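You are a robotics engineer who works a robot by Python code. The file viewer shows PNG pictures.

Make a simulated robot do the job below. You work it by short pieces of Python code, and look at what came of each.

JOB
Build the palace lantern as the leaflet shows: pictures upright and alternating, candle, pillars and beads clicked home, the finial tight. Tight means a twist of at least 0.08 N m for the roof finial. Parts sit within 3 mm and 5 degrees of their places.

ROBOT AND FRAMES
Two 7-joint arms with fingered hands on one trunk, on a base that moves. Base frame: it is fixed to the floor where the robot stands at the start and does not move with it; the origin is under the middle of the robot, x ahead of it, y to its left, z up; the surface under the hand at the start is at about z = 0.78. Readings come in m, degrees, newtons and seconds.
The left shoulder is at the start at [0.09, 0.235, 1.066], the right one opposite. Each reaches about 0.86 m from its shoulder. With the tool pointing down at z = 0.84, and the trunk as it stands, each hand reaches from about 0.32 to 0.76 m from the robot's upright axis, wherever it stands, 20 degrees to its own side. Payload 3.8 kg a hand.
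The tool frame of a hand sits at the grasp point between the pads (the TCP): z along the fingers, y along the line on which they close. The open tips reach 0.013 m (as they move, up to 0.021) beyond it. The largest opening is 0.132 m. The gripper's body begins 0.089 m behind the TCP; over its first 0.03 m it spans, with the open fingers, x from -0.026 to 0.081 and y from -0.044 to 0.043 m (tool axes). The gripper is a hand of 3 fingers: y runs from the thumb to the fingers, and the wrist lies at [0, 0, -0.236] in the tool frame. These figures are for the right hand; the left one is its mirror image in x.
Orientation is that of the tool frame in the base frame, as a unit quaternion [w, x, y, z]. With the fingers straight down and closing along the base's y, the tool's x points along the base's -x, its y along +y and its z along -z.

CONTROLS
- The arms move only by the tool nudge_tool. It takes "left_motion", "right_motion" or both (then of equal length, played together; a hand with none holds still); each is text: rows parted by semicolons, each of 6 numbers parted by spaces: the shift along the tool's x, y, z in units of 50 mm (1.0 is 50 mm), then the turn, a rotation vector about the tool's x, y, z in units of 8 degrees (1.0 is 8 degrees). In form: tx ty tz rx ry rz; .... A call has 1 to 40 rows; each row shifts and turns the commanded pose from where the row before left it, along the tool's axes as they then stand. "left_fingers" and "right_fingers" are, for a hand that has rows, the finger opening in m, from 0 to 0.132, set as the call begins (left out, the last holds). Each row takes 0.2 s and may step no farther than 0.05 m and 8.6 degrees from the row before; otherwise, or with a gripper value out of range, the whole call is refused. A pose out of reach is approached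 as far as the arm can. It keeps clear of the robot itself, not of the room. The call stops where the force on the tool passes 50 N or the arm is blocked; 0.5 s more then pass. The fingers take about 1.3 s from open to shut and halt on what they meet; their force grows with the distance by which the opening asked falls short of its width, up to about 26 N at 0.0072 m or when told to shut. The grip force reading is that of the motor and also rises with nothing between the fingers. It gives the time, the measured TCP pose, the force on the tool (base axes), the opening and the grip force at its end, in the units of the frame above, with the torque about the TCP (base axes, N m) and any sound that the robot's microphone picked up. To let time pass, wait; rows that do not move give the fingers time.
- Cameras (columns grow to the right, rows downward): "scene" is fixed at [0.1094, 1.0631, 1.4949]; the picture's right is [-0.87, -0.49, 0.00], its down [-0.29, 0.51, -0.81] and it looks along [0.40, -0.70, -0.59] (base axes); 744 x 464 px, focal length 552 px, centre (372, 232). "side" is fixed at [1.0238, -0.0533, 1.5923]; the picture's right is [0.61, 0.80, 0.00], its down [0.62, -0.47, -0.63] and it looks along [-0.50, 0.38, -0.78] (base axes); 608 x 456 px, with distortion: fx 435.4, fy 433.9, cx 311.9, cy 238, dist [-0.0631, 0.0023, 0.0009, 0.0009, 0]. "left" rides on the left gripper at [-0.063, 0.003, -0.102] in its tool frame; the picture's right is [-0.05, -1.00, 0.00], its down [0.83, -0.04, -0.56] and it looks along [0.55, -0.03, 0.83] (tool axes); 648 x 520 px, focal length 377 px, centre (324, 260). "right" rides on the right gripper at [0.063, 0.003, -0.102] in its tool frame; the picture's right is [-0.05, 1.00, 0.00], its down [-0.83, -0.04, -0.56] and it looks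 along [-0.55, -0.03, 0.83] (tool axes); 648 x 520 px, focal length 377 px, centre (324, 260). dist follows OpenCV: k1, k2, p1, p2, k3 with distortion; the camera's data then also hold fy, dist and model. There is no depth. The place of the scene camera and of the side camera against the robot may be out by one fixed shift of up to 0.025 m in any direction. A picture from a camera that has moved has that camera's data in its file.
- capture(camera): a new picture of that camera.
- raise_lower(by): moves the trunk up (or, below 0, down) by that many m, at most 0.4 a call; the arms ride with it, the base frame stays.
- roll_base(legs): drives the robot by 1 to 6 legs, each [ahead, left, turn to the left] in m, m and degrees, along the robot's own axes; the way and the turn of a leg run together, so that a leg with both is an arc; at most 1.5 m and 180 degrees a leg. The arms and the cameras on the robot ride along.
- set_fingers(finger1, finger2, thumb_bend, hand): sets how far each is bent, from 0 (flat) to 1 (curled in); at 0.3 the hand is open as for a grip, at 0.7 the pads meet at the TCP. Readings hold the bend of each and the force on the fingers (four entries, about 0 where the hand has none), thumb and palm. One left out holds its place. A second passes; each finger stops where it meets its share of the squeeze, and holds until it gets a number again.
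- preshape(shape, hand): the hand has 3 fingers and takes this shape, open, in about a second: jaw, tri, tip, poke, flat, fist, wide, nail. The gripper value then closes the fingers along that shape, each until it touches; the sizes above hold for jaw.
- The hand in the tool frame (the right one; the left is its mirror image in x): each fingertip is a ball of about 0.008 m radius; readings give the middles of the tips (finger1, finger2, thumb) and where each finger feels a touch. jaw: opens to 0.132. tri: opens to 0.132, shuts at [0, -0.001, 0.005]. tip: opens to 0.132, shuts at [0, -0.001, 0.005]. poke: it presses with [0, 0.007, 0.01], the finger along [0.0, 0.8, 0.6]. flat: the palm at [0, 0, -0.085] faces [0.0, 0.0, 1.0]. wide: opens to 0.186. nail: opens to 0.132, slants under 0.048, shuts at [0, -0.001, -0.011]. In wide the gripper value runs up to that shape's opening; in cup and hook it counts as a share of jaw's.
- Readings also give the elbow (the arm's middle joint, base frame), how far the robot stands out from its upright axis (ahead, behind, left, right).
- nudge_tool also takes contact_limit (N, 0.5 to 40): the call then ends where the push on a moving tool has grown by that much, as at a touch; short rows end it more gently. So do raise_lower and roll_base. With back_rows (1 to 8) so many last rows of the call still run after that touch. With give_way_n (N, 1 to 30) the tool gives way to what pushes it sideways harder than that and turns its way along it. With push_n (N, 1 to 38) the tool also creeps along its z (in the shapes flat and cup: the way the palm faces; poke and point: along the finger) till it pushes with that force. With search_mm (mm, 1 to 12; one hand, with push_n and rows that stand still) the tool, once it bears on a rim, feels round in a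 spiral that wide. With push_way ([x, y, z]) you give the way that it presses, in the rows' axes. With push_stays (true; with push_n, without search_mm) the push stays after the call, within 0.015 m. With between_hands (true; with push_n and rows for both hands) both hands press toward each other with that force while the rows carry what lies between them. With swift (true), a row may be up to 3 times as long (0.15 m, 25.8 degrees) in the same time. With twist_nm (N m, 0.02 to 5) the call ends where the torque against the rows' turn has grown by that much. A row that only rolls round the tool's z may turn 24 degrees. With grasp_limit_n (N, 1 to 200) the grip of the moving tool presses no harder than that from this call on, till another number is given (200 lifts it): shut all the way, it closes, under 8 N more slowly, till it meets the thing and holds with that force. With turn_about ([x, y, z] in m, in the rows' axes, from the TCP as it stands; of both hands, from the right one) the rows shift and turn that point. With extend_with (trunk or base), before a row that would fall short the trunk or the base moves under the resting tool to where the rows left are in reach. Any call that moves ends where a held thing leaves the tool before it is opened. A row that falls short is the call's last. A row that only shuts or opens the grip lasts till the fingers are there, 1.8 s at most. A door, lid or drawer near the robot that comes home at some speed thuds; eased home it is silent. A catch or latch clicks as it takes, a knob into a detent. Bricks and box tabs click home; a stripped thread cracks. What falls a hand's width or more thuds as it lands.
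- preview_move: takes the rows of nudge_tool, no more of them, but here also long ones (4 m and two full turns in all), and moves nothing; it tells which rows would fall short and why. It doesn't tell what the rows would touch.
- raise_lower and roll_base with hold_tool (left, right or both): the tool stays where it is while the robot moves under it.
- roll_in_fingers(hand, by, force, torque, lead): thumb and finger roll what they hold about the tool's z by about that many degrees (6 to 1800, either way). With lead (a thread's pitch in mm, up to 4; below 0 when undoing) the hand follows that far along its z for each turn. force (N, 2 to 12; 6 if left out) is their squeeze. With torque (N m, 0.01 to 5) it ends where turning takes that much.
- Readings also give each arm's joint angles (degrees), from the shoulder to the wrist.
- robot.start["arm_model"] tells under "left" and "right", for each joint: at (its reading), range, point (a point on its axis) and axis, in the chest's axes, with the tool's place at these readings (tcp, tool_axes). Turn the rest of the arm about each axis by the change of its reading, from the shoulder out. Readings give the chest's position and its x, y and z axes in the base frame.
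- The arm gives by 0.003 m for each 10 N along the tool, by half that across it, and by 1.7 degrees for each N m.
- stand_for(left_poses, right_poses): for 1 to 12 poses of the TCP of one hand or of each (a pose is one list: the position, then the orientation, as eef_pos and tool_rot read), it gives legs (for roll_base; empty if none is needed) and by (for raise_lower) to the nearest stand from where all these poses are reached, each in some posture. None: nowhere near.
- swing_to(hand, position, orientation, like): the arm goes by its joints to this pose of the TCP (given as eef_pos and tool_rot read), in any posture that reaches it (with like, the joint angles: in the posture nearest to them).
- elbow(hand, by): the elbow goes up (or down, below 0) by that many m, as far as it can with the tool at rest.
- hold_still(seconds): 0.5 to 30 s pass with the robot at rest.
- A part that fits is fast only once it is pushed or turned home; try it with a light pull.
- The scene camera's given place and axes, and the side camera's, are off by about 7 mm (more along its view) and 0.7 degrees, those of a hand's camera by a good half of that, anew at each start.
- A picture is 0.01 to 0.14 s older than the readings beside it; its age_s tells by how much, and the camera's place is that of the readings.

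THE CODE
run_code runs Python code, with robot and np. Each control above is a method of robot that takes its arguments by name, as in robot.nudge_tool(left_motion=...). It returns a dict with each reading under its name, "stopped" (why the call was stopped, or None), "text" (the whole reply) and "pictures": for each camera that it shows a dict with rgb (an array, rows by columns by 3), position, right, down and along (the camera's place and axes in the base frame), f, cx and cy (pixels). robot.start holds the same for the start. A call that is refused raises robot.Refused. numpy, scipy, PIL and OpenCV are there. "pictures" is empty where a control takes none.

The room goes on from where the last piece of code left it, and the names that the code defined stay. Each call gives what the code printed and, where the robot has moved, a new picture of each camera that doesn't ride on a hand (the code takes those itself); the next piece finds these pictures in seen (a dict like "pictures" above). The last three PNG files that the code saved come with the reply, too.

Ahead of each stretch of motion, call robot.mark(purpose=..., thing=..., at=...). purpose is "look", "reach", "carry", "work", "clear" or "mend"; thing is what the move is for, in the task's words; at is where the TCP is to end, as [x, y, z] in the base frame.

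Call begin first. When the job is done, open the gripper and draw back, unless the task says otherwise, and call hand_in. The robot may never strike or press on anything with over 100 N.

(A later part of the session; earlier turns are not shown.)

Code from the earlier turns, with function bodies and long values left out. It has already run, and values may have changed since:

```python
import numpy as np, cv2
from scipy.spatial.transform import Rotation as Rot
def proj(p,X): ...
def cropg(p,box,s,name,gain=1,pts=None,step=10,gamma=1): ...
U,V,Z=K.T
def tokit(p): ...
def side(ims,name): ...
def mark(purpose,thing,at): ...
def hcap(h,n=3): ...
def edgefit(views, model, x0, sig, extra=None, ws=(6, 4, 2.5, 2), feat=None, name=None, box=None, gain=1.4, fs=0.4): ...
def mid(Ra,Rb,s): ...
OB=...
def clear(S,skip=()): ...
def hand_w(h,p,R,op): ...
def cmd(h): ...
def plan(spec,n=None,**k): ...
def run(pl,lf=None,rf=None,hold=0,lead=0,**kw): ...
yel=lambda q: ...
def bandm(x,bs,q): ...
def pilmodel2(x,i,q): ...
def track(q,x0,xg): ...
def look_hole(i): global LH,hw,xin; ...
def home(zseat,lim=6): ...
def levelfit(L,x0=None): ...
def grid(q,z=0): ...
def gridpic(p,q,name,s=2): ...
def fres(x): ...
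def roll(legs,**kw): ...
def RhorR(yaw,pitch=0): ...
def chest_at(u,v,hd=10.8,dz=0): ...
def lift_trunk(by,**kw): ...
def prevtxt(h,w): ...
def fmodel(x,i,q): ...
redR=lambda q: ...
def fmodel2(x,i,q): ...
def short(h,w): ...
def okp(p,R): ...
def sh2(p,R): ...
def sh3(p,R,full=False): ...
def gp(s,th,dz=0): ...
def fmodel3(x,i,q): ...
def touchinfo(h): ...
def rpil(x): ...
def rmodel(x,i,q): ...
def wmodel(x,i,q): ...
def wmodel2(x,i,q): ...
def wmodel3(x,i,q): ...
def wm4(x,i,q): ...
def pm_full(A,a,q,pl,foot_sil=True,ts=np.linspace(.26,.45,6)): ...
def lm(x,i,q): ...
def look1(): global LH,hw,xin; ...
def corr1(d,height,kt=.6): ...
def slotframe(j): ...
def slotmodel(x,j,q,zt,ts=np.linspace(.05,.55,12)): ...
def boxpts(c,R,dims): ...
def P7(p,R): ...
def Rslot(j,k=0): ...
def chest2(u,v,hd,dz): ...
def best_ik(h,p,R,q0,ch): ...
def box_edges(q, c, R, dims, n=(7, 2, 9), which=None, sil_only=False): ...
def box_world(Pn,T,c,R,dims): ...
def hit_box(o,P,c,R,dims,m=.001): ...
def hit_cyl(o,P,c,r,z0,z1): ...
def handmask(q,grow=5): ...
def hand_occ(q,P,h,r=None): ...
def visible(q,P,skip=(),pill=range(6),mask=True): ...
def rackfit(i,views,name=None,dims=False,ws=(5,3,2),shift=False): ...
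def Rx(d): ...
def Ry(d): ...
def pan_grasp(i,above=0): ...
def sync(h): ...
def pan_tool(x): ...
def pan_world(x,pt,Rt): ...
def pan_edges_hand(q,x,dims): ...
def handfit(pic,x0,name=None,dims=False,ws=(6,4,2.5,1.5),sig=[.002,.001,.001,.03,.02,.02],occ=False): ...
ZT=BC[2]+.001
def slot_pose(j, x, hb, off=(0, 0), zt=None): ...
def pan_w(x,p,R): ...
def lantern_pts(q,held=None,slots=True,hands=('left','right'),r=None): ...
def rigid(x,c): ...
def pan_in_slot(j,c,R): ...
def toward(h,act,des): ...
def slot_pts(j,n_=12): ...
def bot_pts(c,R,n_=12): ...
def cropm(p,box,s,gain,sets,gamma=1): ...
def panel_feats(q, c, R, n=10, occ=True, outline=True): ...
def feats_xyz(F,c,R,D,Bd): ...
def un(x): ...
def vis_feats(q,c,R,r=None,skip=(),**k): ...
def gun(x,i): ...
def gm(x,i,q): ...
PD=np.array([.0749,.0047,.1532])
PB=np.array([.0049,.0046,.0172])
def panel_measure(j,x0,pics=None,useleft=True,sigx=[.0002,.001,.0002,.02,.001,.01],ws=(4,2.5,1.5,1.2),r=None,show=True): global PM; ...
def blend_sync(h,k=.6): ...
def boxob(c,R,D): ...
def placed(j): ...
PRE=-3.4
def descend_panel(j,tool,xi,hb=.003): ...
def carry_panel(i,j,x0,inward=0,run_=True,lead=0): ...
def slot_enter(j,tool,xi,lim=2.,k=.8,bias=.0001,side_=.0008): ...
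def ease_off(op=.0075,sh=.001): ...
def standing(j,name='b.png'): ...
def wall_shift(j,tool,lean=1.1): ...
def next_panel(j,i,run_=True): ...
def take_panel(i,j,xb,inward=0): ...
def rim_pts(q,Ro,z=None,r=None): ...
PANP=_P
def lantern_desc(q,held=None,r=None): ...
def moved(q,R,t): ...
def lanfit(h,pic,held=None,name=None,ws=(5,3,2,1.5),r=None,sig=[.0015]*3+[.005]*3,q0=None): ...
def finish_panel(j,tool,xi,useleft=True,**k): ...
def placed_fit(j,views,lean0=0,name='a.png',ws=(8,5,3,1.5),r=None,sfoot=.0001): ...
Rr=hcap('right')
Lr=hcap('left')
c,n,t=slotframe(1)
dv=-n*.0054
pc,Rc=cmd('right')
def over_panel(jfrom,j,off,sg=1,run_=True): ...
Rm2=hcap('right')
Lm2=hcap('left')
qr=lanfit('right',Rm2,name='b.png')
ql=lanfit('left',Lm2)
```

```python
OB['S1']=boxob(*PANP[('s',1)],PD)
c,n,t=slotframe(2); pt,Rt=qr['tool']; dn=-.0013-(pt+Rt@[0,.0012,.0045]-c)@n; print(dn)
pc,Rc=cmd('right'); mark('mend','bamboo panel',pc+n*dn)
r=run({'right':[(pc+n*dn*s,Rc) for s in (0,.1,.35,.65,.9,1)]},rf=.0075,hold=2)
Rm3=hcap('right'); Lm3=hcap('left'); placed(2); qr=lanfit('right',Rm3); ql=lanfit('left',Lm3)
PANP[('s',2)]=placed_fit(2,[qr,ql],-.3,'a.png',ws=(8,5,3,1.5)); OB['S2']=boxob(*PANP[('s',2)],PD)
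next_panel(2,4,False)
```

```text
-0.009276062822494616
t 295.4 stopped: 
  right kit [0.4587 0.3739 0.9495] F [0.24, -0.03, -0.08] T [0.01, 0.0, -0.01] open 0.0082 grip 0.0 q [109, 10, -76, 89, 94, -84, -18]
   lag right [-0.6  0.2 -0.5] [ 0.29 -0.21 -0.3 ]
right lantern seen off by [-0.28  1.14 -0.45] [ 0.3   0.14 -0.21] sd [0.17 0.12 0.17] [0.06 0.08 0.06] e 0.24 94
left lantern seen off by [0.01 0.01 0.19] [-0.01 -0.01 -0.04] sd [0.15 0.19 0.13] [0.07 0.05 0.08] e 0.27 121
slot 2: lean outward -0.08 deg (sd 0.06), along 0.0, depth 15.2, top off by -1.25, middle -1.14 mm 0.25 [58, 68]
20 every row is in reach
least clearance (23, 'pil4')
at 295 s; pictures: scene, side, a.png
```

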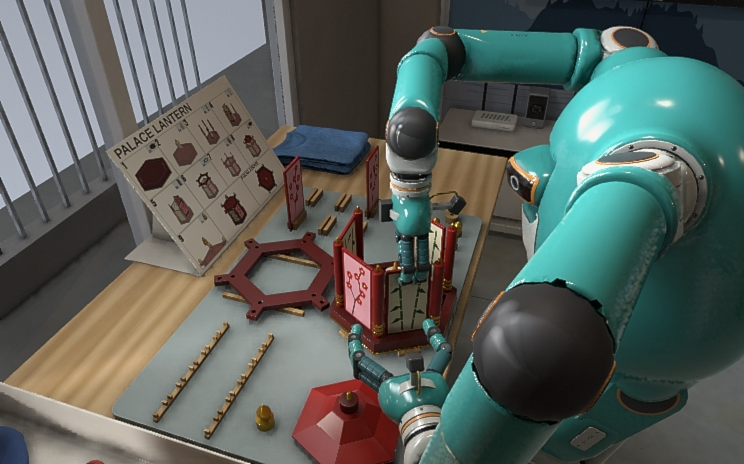

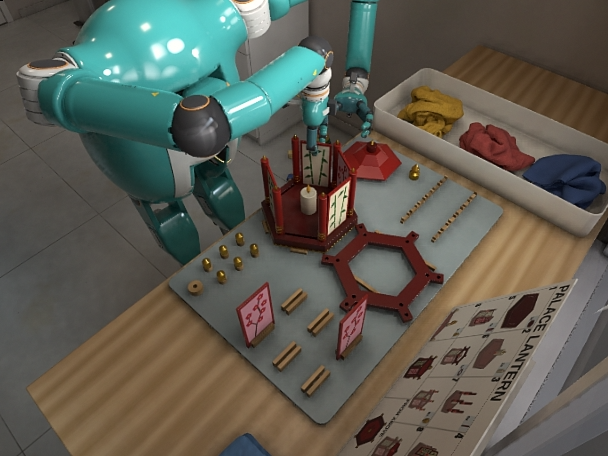

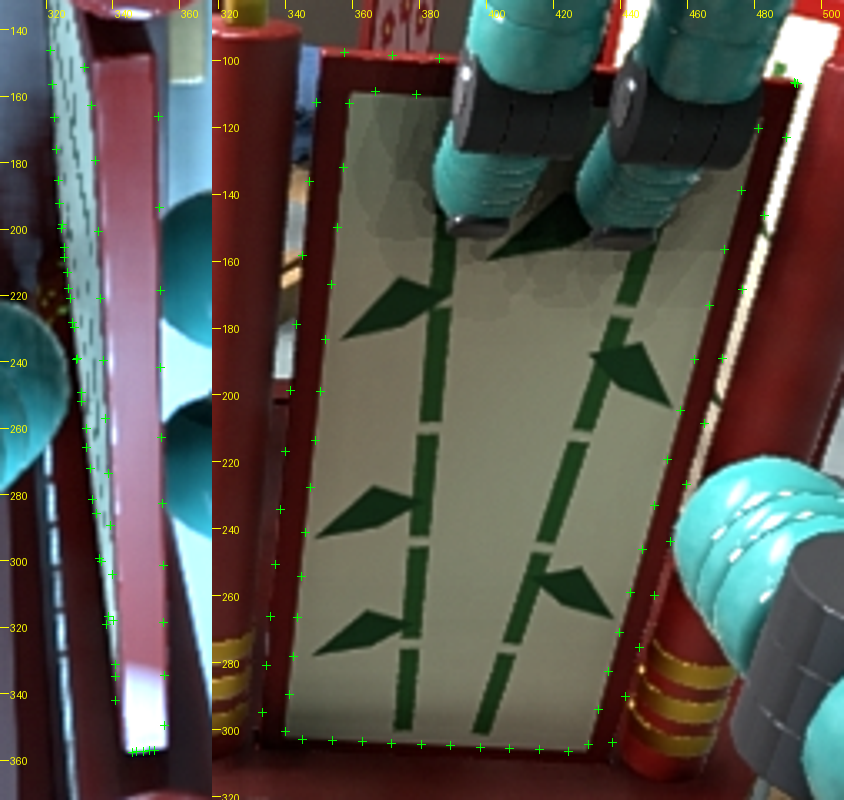

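```python
r=next_panel(2,4)
Rb4=hcap('right'); Lg=hcap('left')
xb=handfit(Rb4,np.array([0,-.0005,.004,np.radians(3.4),0,0]),None,False,ws=(14,8,4,2,1.5),sig=[.002,.002,.0005,.02,.003,.02])
ql=lanfit('left',Lg)
for j in (1,2): PANP[('s',j)]=placed_fit(j,[ql],0,'b.png',ws=(5,3,1.5))
side([cropg(Rb4,(0,0,648,520),1.2,None,1.5,step=50),cropg(Lg,(220,30,560,330),2.2,None,1.5,step=50)],'a.png')
```

```text
20 every row is in reach
least clearance (23, 'pil4')
t 300.6 stopped: 
  right kit [ 0.6462 -0.0033  0.9082] F [-0.2, -0.2, 0.6] T [0.0, -0.02, 0.03] open 0.0221 grip 0.1 q [93, 62, -82, 99, 90, -77, 57]
   lag right [1.  0.7 0.2] [-0.32  0.17  0.47]
in hand mm [-0.04 -1.82  6.6 ] deg [3.19 0.3  0.31] dims [ 74.9   4.7 153.2] sd [0.11 0.05 0.14] [0.07 0.06 0.1 ] e 0.17 50
left lantern seen off by [ 0.15 -0.11 -0.05] [ 0.02 -0.03 -0.02] sd [0.16 0.2  0.14] [0.07 0.06 0.06] e 0.31 137
slot 1: lean outward 0.15 deg (sd 0.15), along 1.3, depth 14.6, top off by 0.34, middle 0.13 mm 0.13 [56]
slot 2: lean outward 0.71 deg (sd 0.20), along 0.1, depth 14.9, top off by 1.67, middle 0.72 mm 0.14 [83]
at 301 s; pictures: scene, side, b.png, a.png
```

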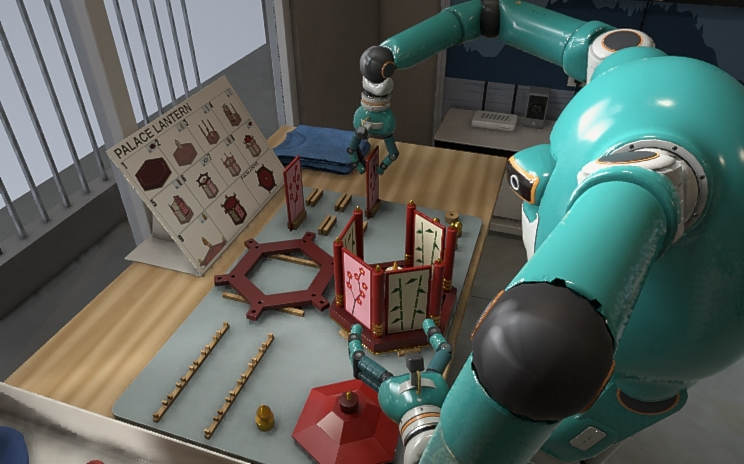

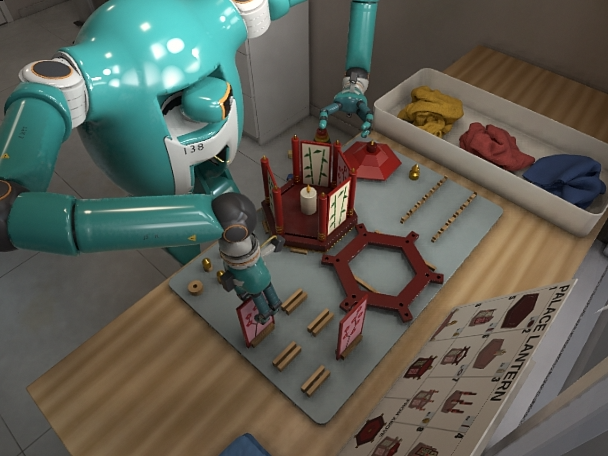

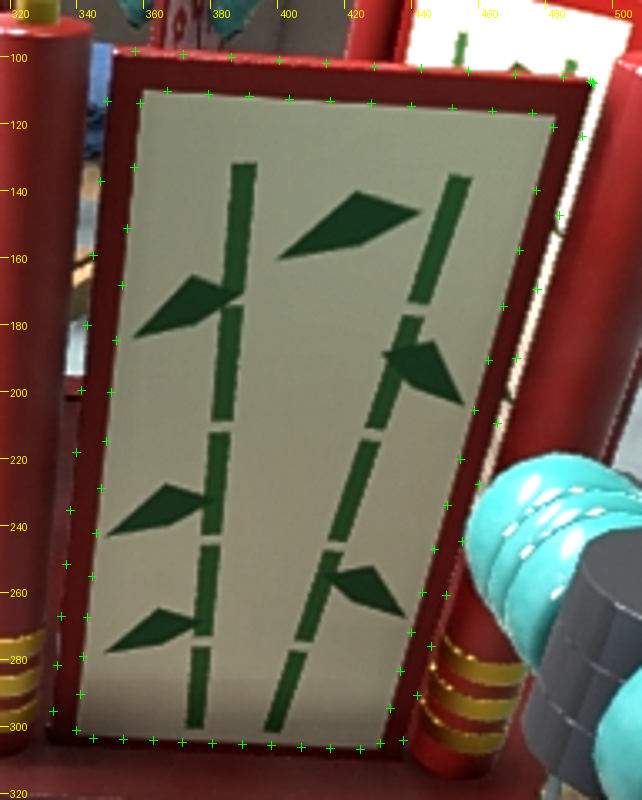

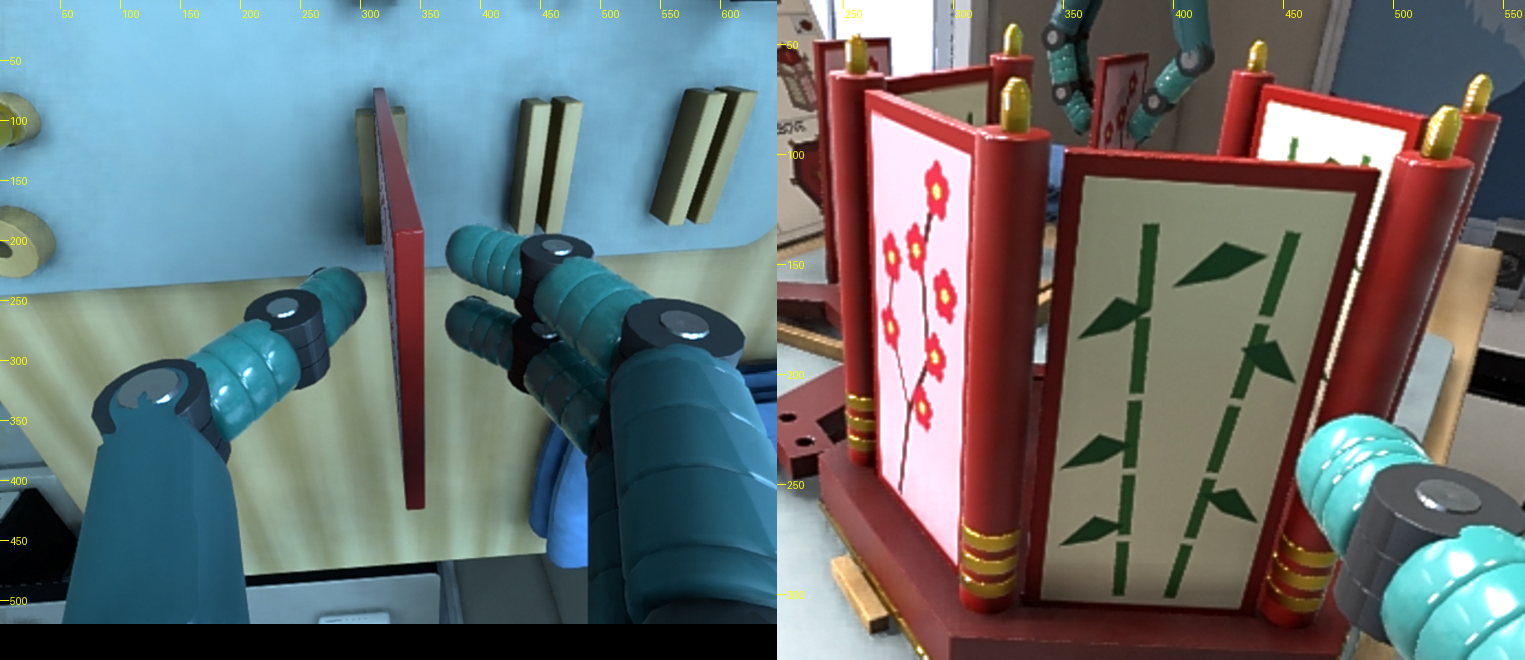

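```python
tool,xi,o=take_panel(4,3,xb)
```

```text
t 301.9 stopped: 
  right kit [ 0.6462 -0.0033  0.9085] F [-0.11, -0.11, 0.33] T [0.02, 0.0, 0.01] open 0.001 grip 25.7 q [93, 62, -82, 99, 90, -77, 57]
right open 0.001 forces [5.1, 4.3, 0.1, 0.1, 9.5, 0.0] 
 tips [[12.4, 7.9, 5.4], [-11.9, 8.2, 5.0], [-0.7, -9.9, 4.4]] 
 touch [[11.0, 1.5, 5.4], [-12.0, 2.0, 3.7], [0.4, -2.6, 4.0]]
15 every row is in reach
least clearance: panel (13, 'pil3') hand (116, 'pil3')
t 305.6 stopped: 
  right kit [0.4138 0.3024 1.1   ] F [-0.5, -0.3, -0.4] T [-0.01, -0.03, 0.01] open 0.0006 grip 26.0 q [130, 25, -71, 105, 114, -87, 110]
   lag right [ 0.4  0.8 -0.3] [ 0.09 -0.16  0.13]
right open 0.0006 forces [12.4, 11.0, 0.1, 0.0, 23.5, 0.0] 
 tips [[12.3, 6.7, 5.0], [-11.9, 8.2, 5.0], [-0.2, -7.8, 2.8]] 
 touch [[11.0, 1.8, 4.8], [-12.3, 3.3, 4.2], [0.8, -2.5, 3.4]]
in hand mm [ 5.86 -1.15  1.5 ] deg [ 5.93  3.81 -1.19] dims [ 74.9   4.7 153.2] sd [0.34 0.08 0.29] [0.09 0.21 0.1 ] e 0.22 50
right lantern seen off by [ 1.29 -0.37  1.4 ] [ 0.21 -0.01 -0.07] sd [0.2  0.14 0.29] [0.08 0.1  0.05] e 0.33 131
left lantern seen off by [ 0.14 -0.1   0.12] [ 0.01 -0.03 -0.03] sd [0.16 0.19 0.12] [0.06 0.05 0.07] e 0.31 130
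panel: along, across, up [ 15.73   4.78 165.83] lean along, across, yaw [-4.14 -0.11  1.34] | in hand [ 6.29 -0.46  1.26  4.9   3.98 -1.49] e 0.28 [95, 25]
at 306 s; pictures: scene, side, b.png, a.png
```

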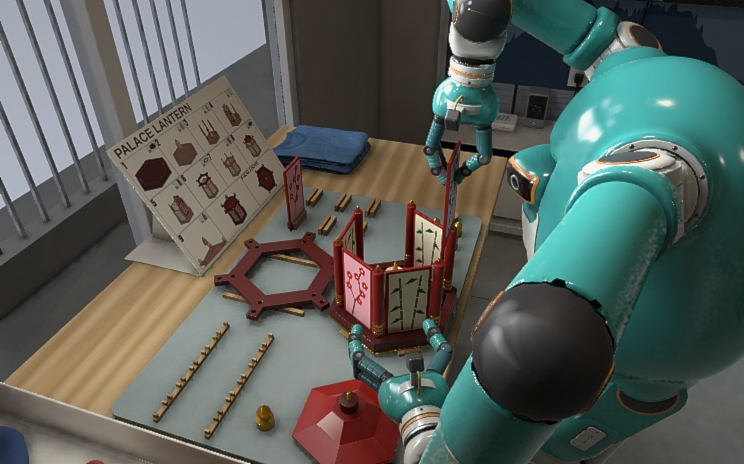

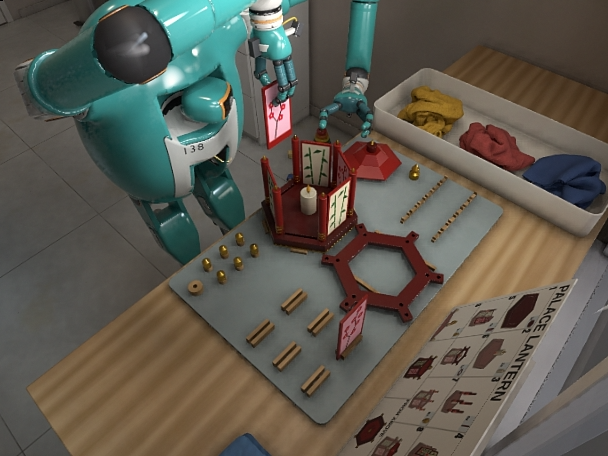

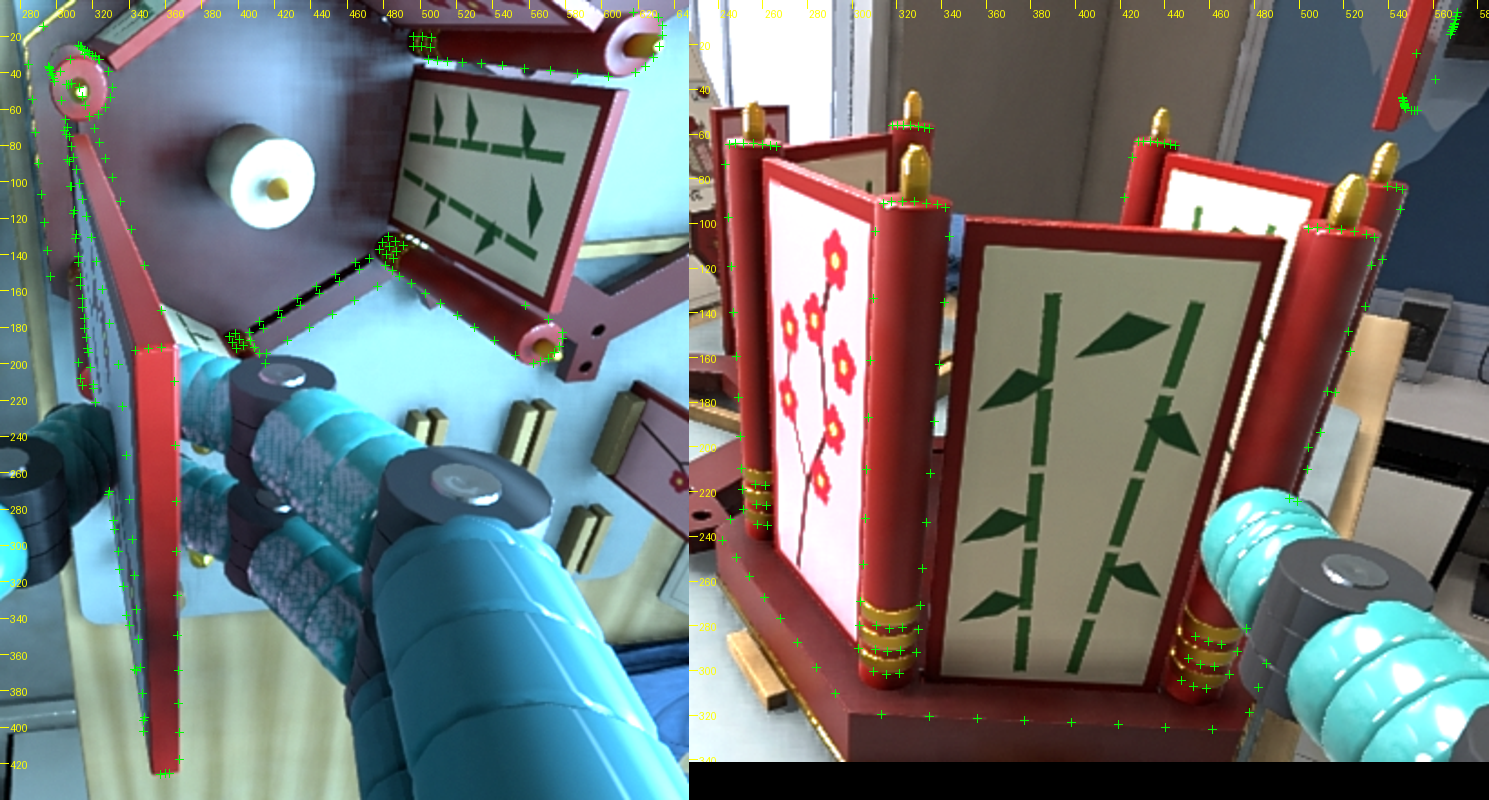

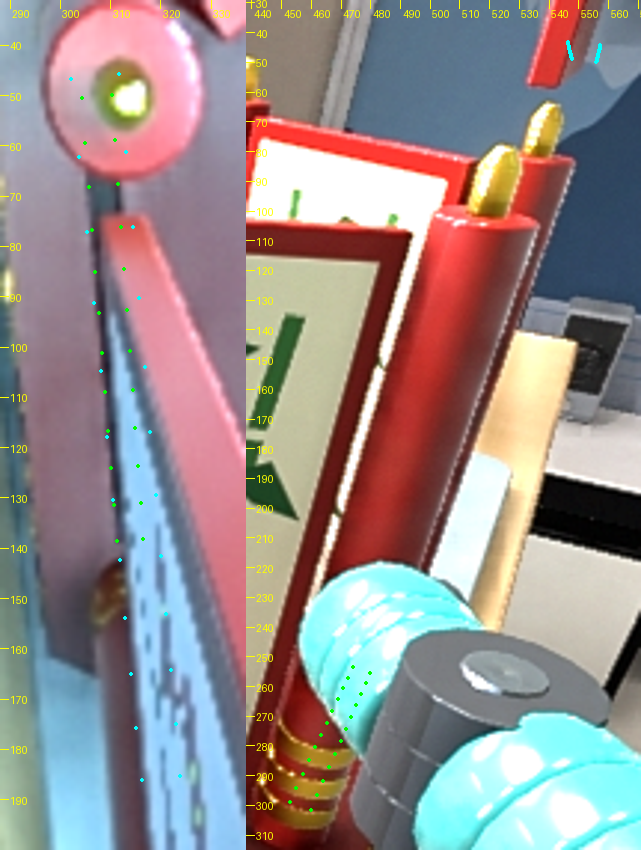

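```python
xc=xb.copy(); xc[1]=.0003; xc[3]=np.radians(4.3); xc[4]-=.005; xc[5]=-.01; xc[2]-=.0008
pics=dict(PM)
xc=handfit(pics['right'],xc,None,False,ws=(6,3,2),sig=[1e-6,.002,1e-6,.03,1e-5,.02]); xc=handfit(pics['right'],xc,'c.png',False,ws=(3,2,1.2),sig=[.0003,.002,.0003,.03,.002,.02])
tool,xi,o=panel_measure(3,xc,pics,sigx=[.0005,.001,.0005,.03,.002,.01],ws=(3,2.5,1.5,1.2))
```

```text
in hand mm [-0.04  0.23  5.8 ] deg [ 4.45  0.01 -0.92] dims [ 74.9   4.7 153.2] sd [0.   0.06 0.  ] [0.06 0.   0.1 ] e 0.36 50
in hand mm [0.14 0.18 5.97] deg [ 4.53  0.19 -0.92] dims [ 74.9   4.7 153.2] sd [0.15 0.06 0.15] [0.06 0.09 0.1 ] e 0.2 50
right lantern seen off by [ 1.16 -0.41  1.49] [ 0.2   0.05 -0.04] sd [0.17 0.14 0.27] [0.07 0.08 0.04] e 0.32 144
left lantern seen off by [ 0.14 -0.1   0.12] [ 0.01 -0.03 -0.03] sd [0.16 0.19 0.12] [0.06 0.05 0.07] e 0.31 130
panel: along, across, up [  2.81   1.87 161.86] lean along, across, yaw [-0.22 -0.71  0.19] | in hand [ 0.19  0.18  5.91  4.82  0.22 -0.55] e 0.21 [93, 29]
at 306 s; pictures: c.png, b.png, a.png
```

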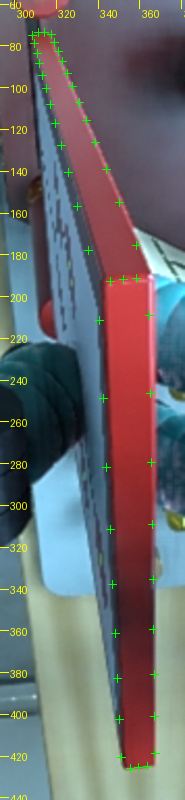

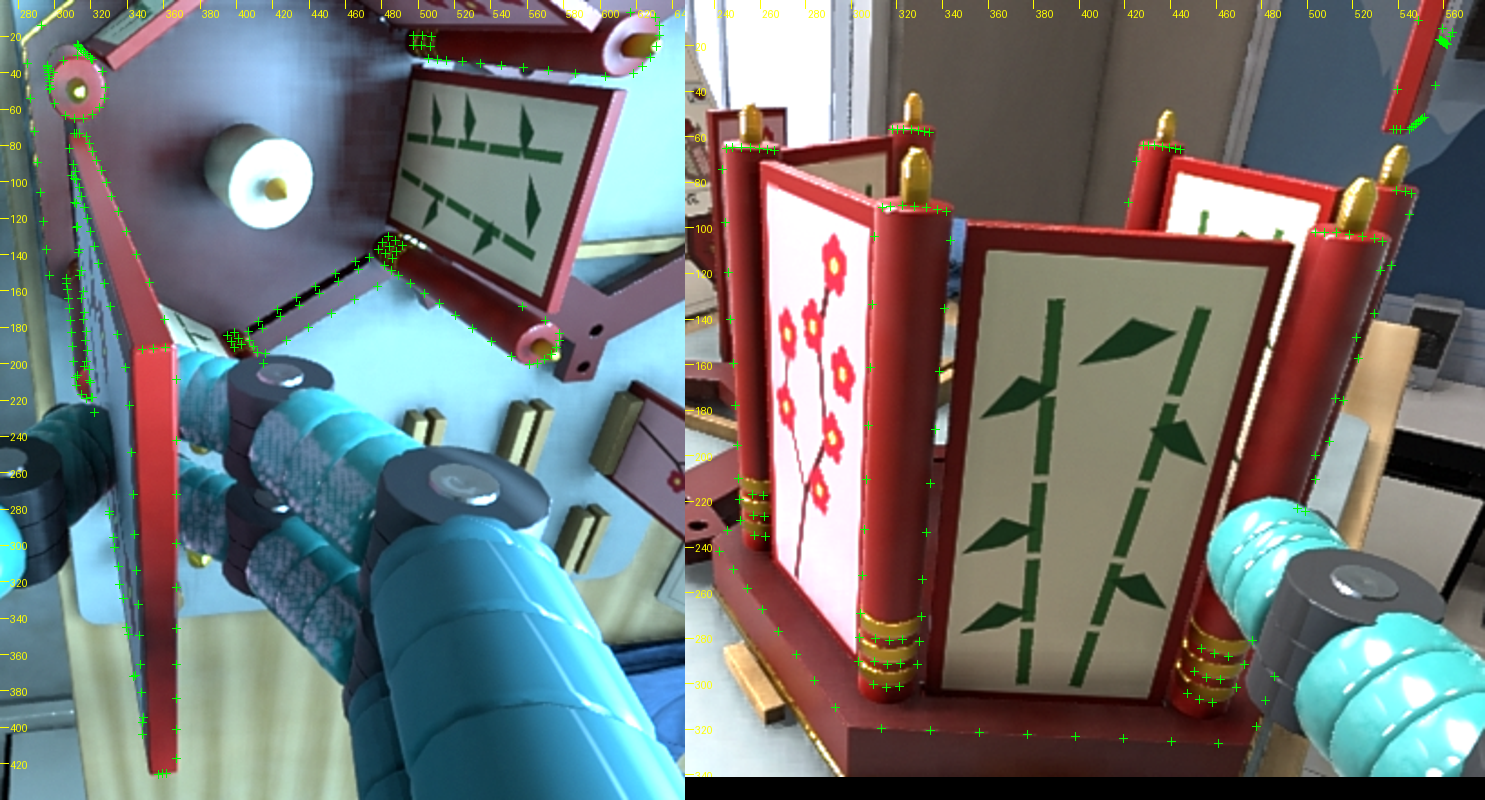

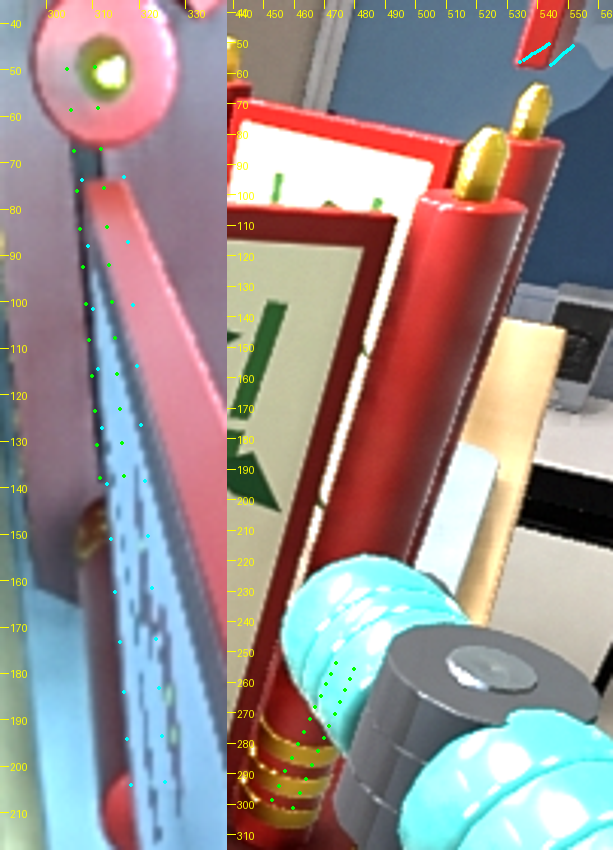

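```python
r=descend_panel(3,tool,xi)
tool,xi,o=panel_measure(3,xi,ws=(3,2,1.5,1.2))
```

```text
t 307.7 stopped: 
  right kit [0.4146 0.2988 0.9419] F [0.55, 0.04, -0.15] T [0.03, -0.01, 0.0] open 0.0005 grip 26.2 q [119, 18, -87, 112, 96, -74, 118]
   lag right [ 0.8 -0.5  0.4] [-0.15  0.03  0.23]
right lantern seen off by [ 0.51 -1.37  0.75] [-0.12  0.11 -0.1 ] sd [0.12 0.14 0.19] [0.07 0.05 0.05] e 0.19 81
left lantern seen off by [0.12 0.12 0.17] [0.03 0.   0.01] sd [0.14 0.2  0.12] [0.07 0.05 0.06] e 0.32 128
panel: along, across, up [-1.18  0.07  4.33] lean along, across, yaw [-0.19 -0.21  0.05] | in hand [ 0.32  0.02  5.86  5.01  0.22 -0.49] e 0.22 [63, 27]
at 308 s; pictures: scene, side, b.png, a.png
```

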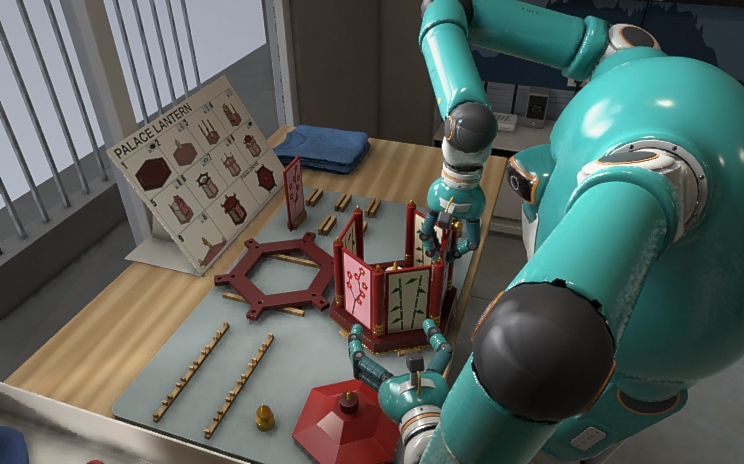

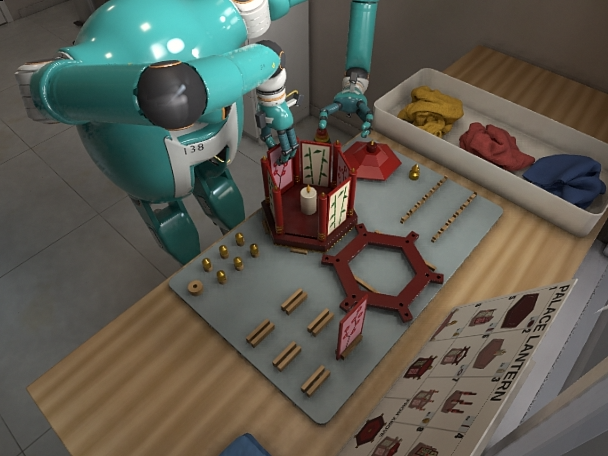

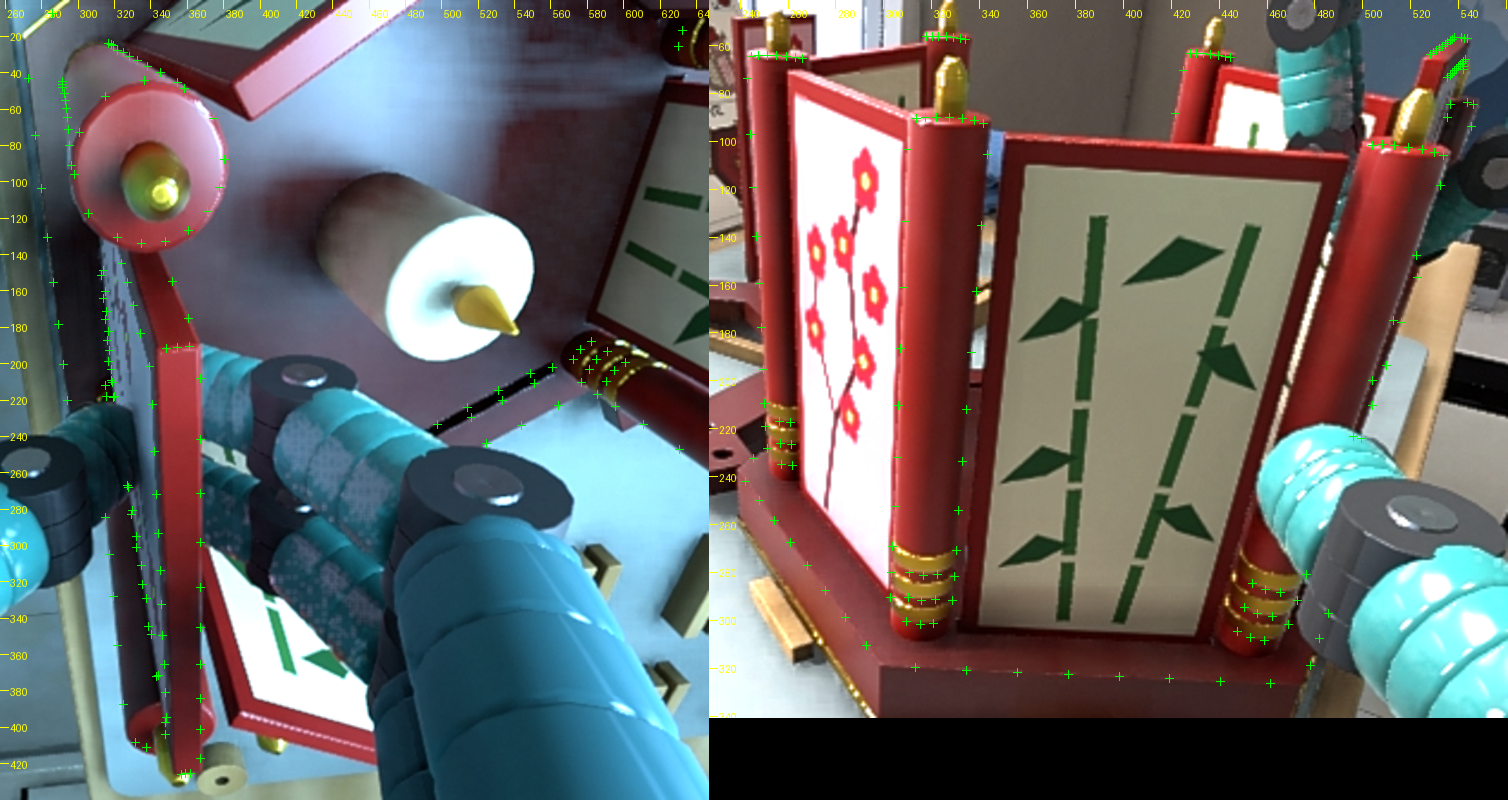

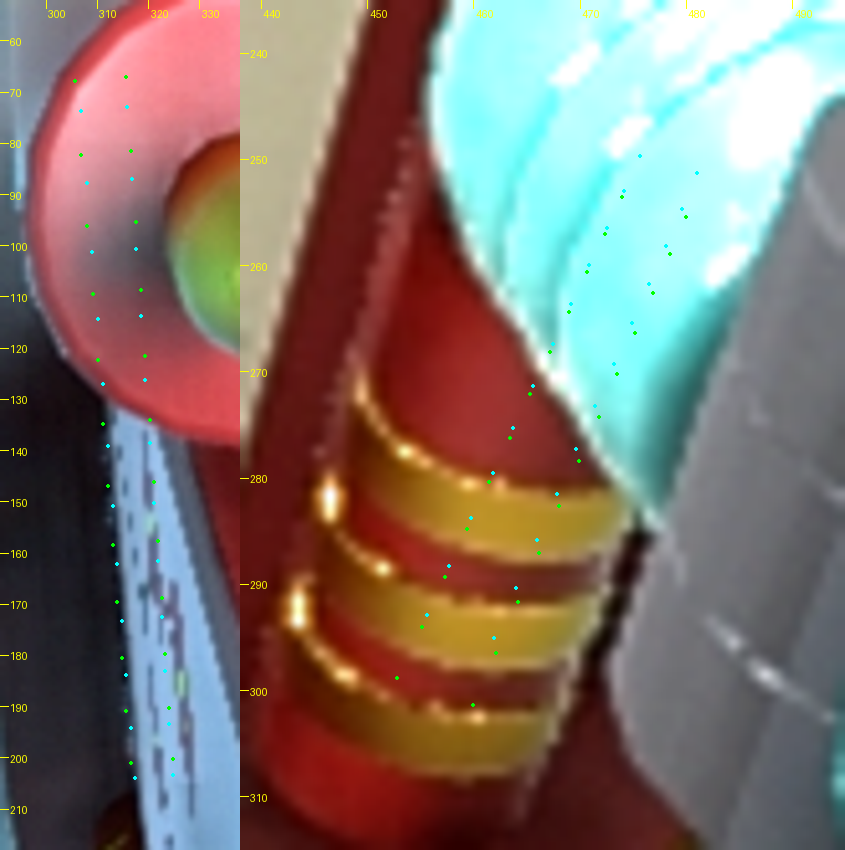

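```python
def finish_panel(j,tool,xi,**k):
    hh=slot_enter(j,tool,xi,side_=0,**k)
    tool,xi,o=panel_measure(j,xi,show=hh>=-.013,ws=(3,2,1.5,1.2))
    if hh<-.013:
        pt,Rt=tool; c,n,t=slotframe(j); dv=-n*((pt+Rt@[0,-.0004,.0045]-c)@n); print('shift',(tokit(dv)*1e3).round(1)); assert np.linalg.norm(dv)<.004
        pc,Rc=cmd('right'); mark('clear','panel',pc+dv)
        r=run({'right':[(pc+dv*s,Rc) for s in (.5,1)]},rf=.0068,hold=3); touchinfo('right')
        Rr=hcap('right'); placed(j); qr=lanfit('right',Rr); PANP[('s',j)]=placed_fit(j,[qr],0,'b.png',ws=(8,5,3,1.5)); cropg(Rr,(240,100,440,500),2.2,'a.png',1.4)
    return tool,xi,o,hh
tool,xi,o,hh=finish_panel(3,tool,xi,k=.65,bias=.0001)
```

```text
t 310.1 stopped: stopped in row 9 (right hand): the force on the tool changed by as much as was asked; the commanded pose now l
  right kit [0.4148 0.3    0.9232] F [-0.4, 0.0, 0.7] T [-0.01, 0.02, 0.0] open 0.0005 grip 26.0 q [118, 17, -89, 112, 93, -72, 119]
   lag right [ 1.2 -0.3  0. ] [-0.03  0.17  0.26]
commanded foot height -13.9
right lantern seen off by [ 1.45 -1.28 -0.6 ] [-0.71 -0.26  0.15] sd [0.09 0.14 0.21] [0.05 0.04 0.05] e 0.15 76
left lantern seen off by [ 0.14 -0.    0.16] [-0.01 -0.03 -0.03] sd [0.17 0.19 0.13] [0.06 0.06 0.07] e 0.32 128
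panel: along, across, up [  0.47   0.57 -12.52] lean along, across, yaw [-0.72 -0.37 -0.2 ] | in hand [ 0.42  0.06  5.61  4.85  0.2  -0.5 ] e 0.22 [55, 4]
shift [ 0.4 -0.   0. ]
t 311.6 stopped: 
  right kit [0.4147 0.2999 0.9231] F [0.24, 0.04, 0.11] T [0.02, 0.02, 0.01] open 0.0051 grip 0.1 q [118, 17, -89, 112, 93, -72, 119]
   lag right [ 0.7 -0.4 -0.1] [-0.03  0.17  0.26]
right open 0.0051 forces [0.0, 0.1, 0.0, 0.0, 0.3, 0.0] 
 tips [[11.2, 10.5, 5.6], [-12.1, 9.4, 5.9], [-0.1, -10.8, 4.0]] 
 touch []
right lantern seen off by [ 1.39 -1.17 -0.37] [-0.64 -0.27  0.14] sd [0.09 0.13 0.17] [0.05 0.04 0.05] e 0.16 77
slot 3: lean outward -0.30 deg (sd 0.06), along 2.2, depth 11.1, top off by -0.11, middle 0.30 mm 0.25 [51]
at 312 s; pictures: scene, side, b.png, a.png
```

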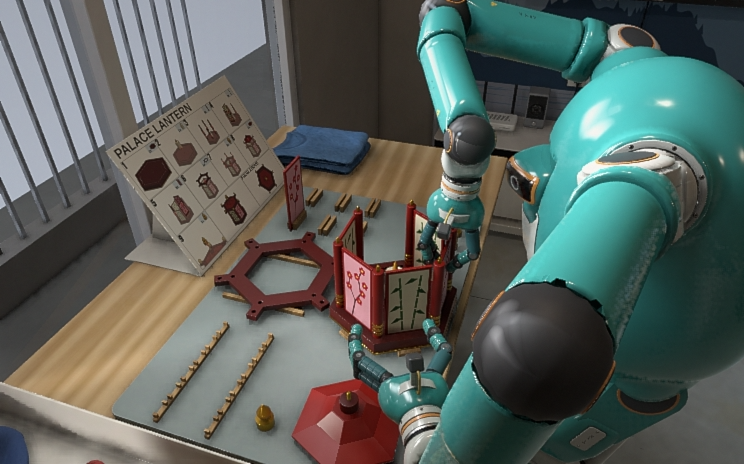

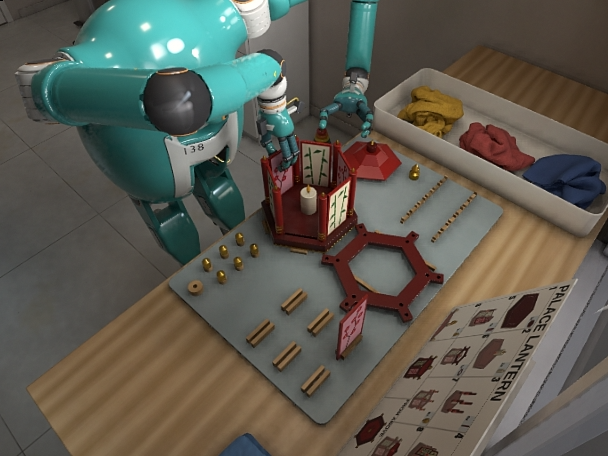

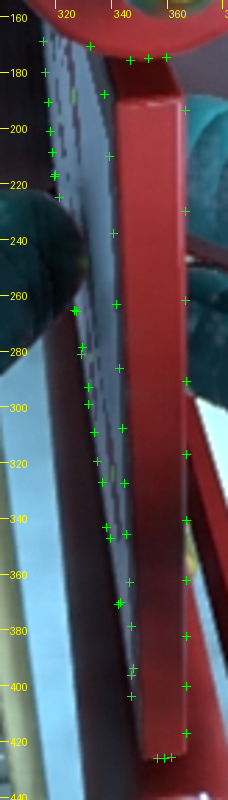

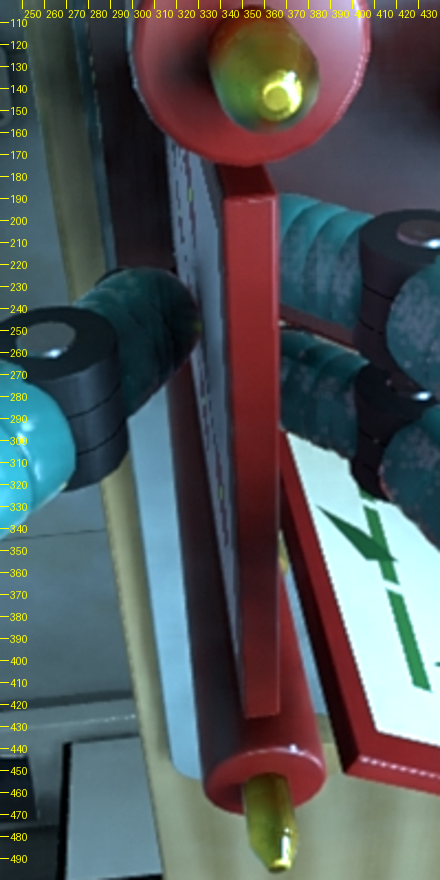

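```python
import inspect
Lp=hcap('left'); Rp=hcap('right')
from PIL import Image
Image.fromarray(np.hstack([Lp['rgb'],Rp['rgb']])).resize((1944,780),Image.LANCZOS).save('a.png')
```

```text
at 312 s; pictures: a.png
```

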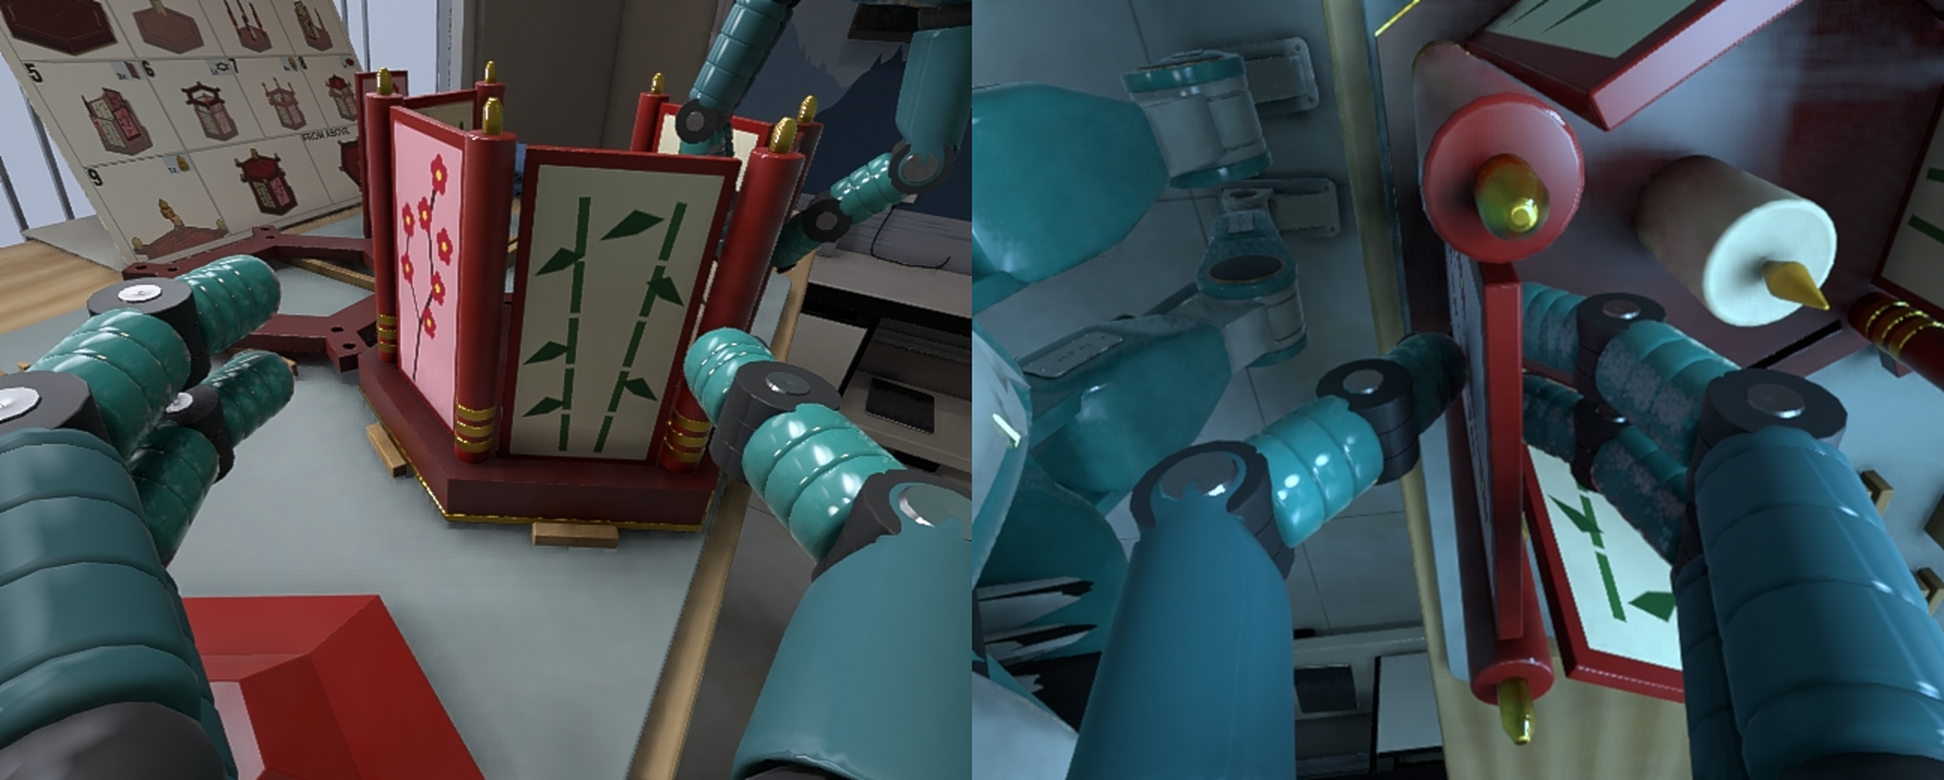

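```python
ql=lanfit('left',Lp)
def panel_top_pts(j,dz=0):
    c,n,t=slotframe(j); z=ZT-.0155+PD[2]+dz; P=[]
    for s in (-1,1):
        P+= [np.r_[(c+t*a*PD[0]/2+n*s*PD[1]/2)[:2],z] for a in np.linspace(-1,1,14)]
    return np.array(P)
ims=[cropm(ql,(420,50,560,130),10,1.5,[(proj(ql,panel_top_pts(3)),(0,255,0)),(proj(ql,panel_top_pts(4)),(0,255,255)),(proj(ql,panel_top_pts(2)),(255,255,0))])]
side(ims,'a.png')
cropg(Lp,(420,50,560,130),10,'b.png',1.5)
```

```text
left lantern seen off by [-0.02 -0.03  0.12] [-0.01 -0.01 -0.03] sd [0.16 0.19 0.13] [0.07 0.05 0.07] e 0.29 127
at 312 s; pictures: a.png, b.png
```

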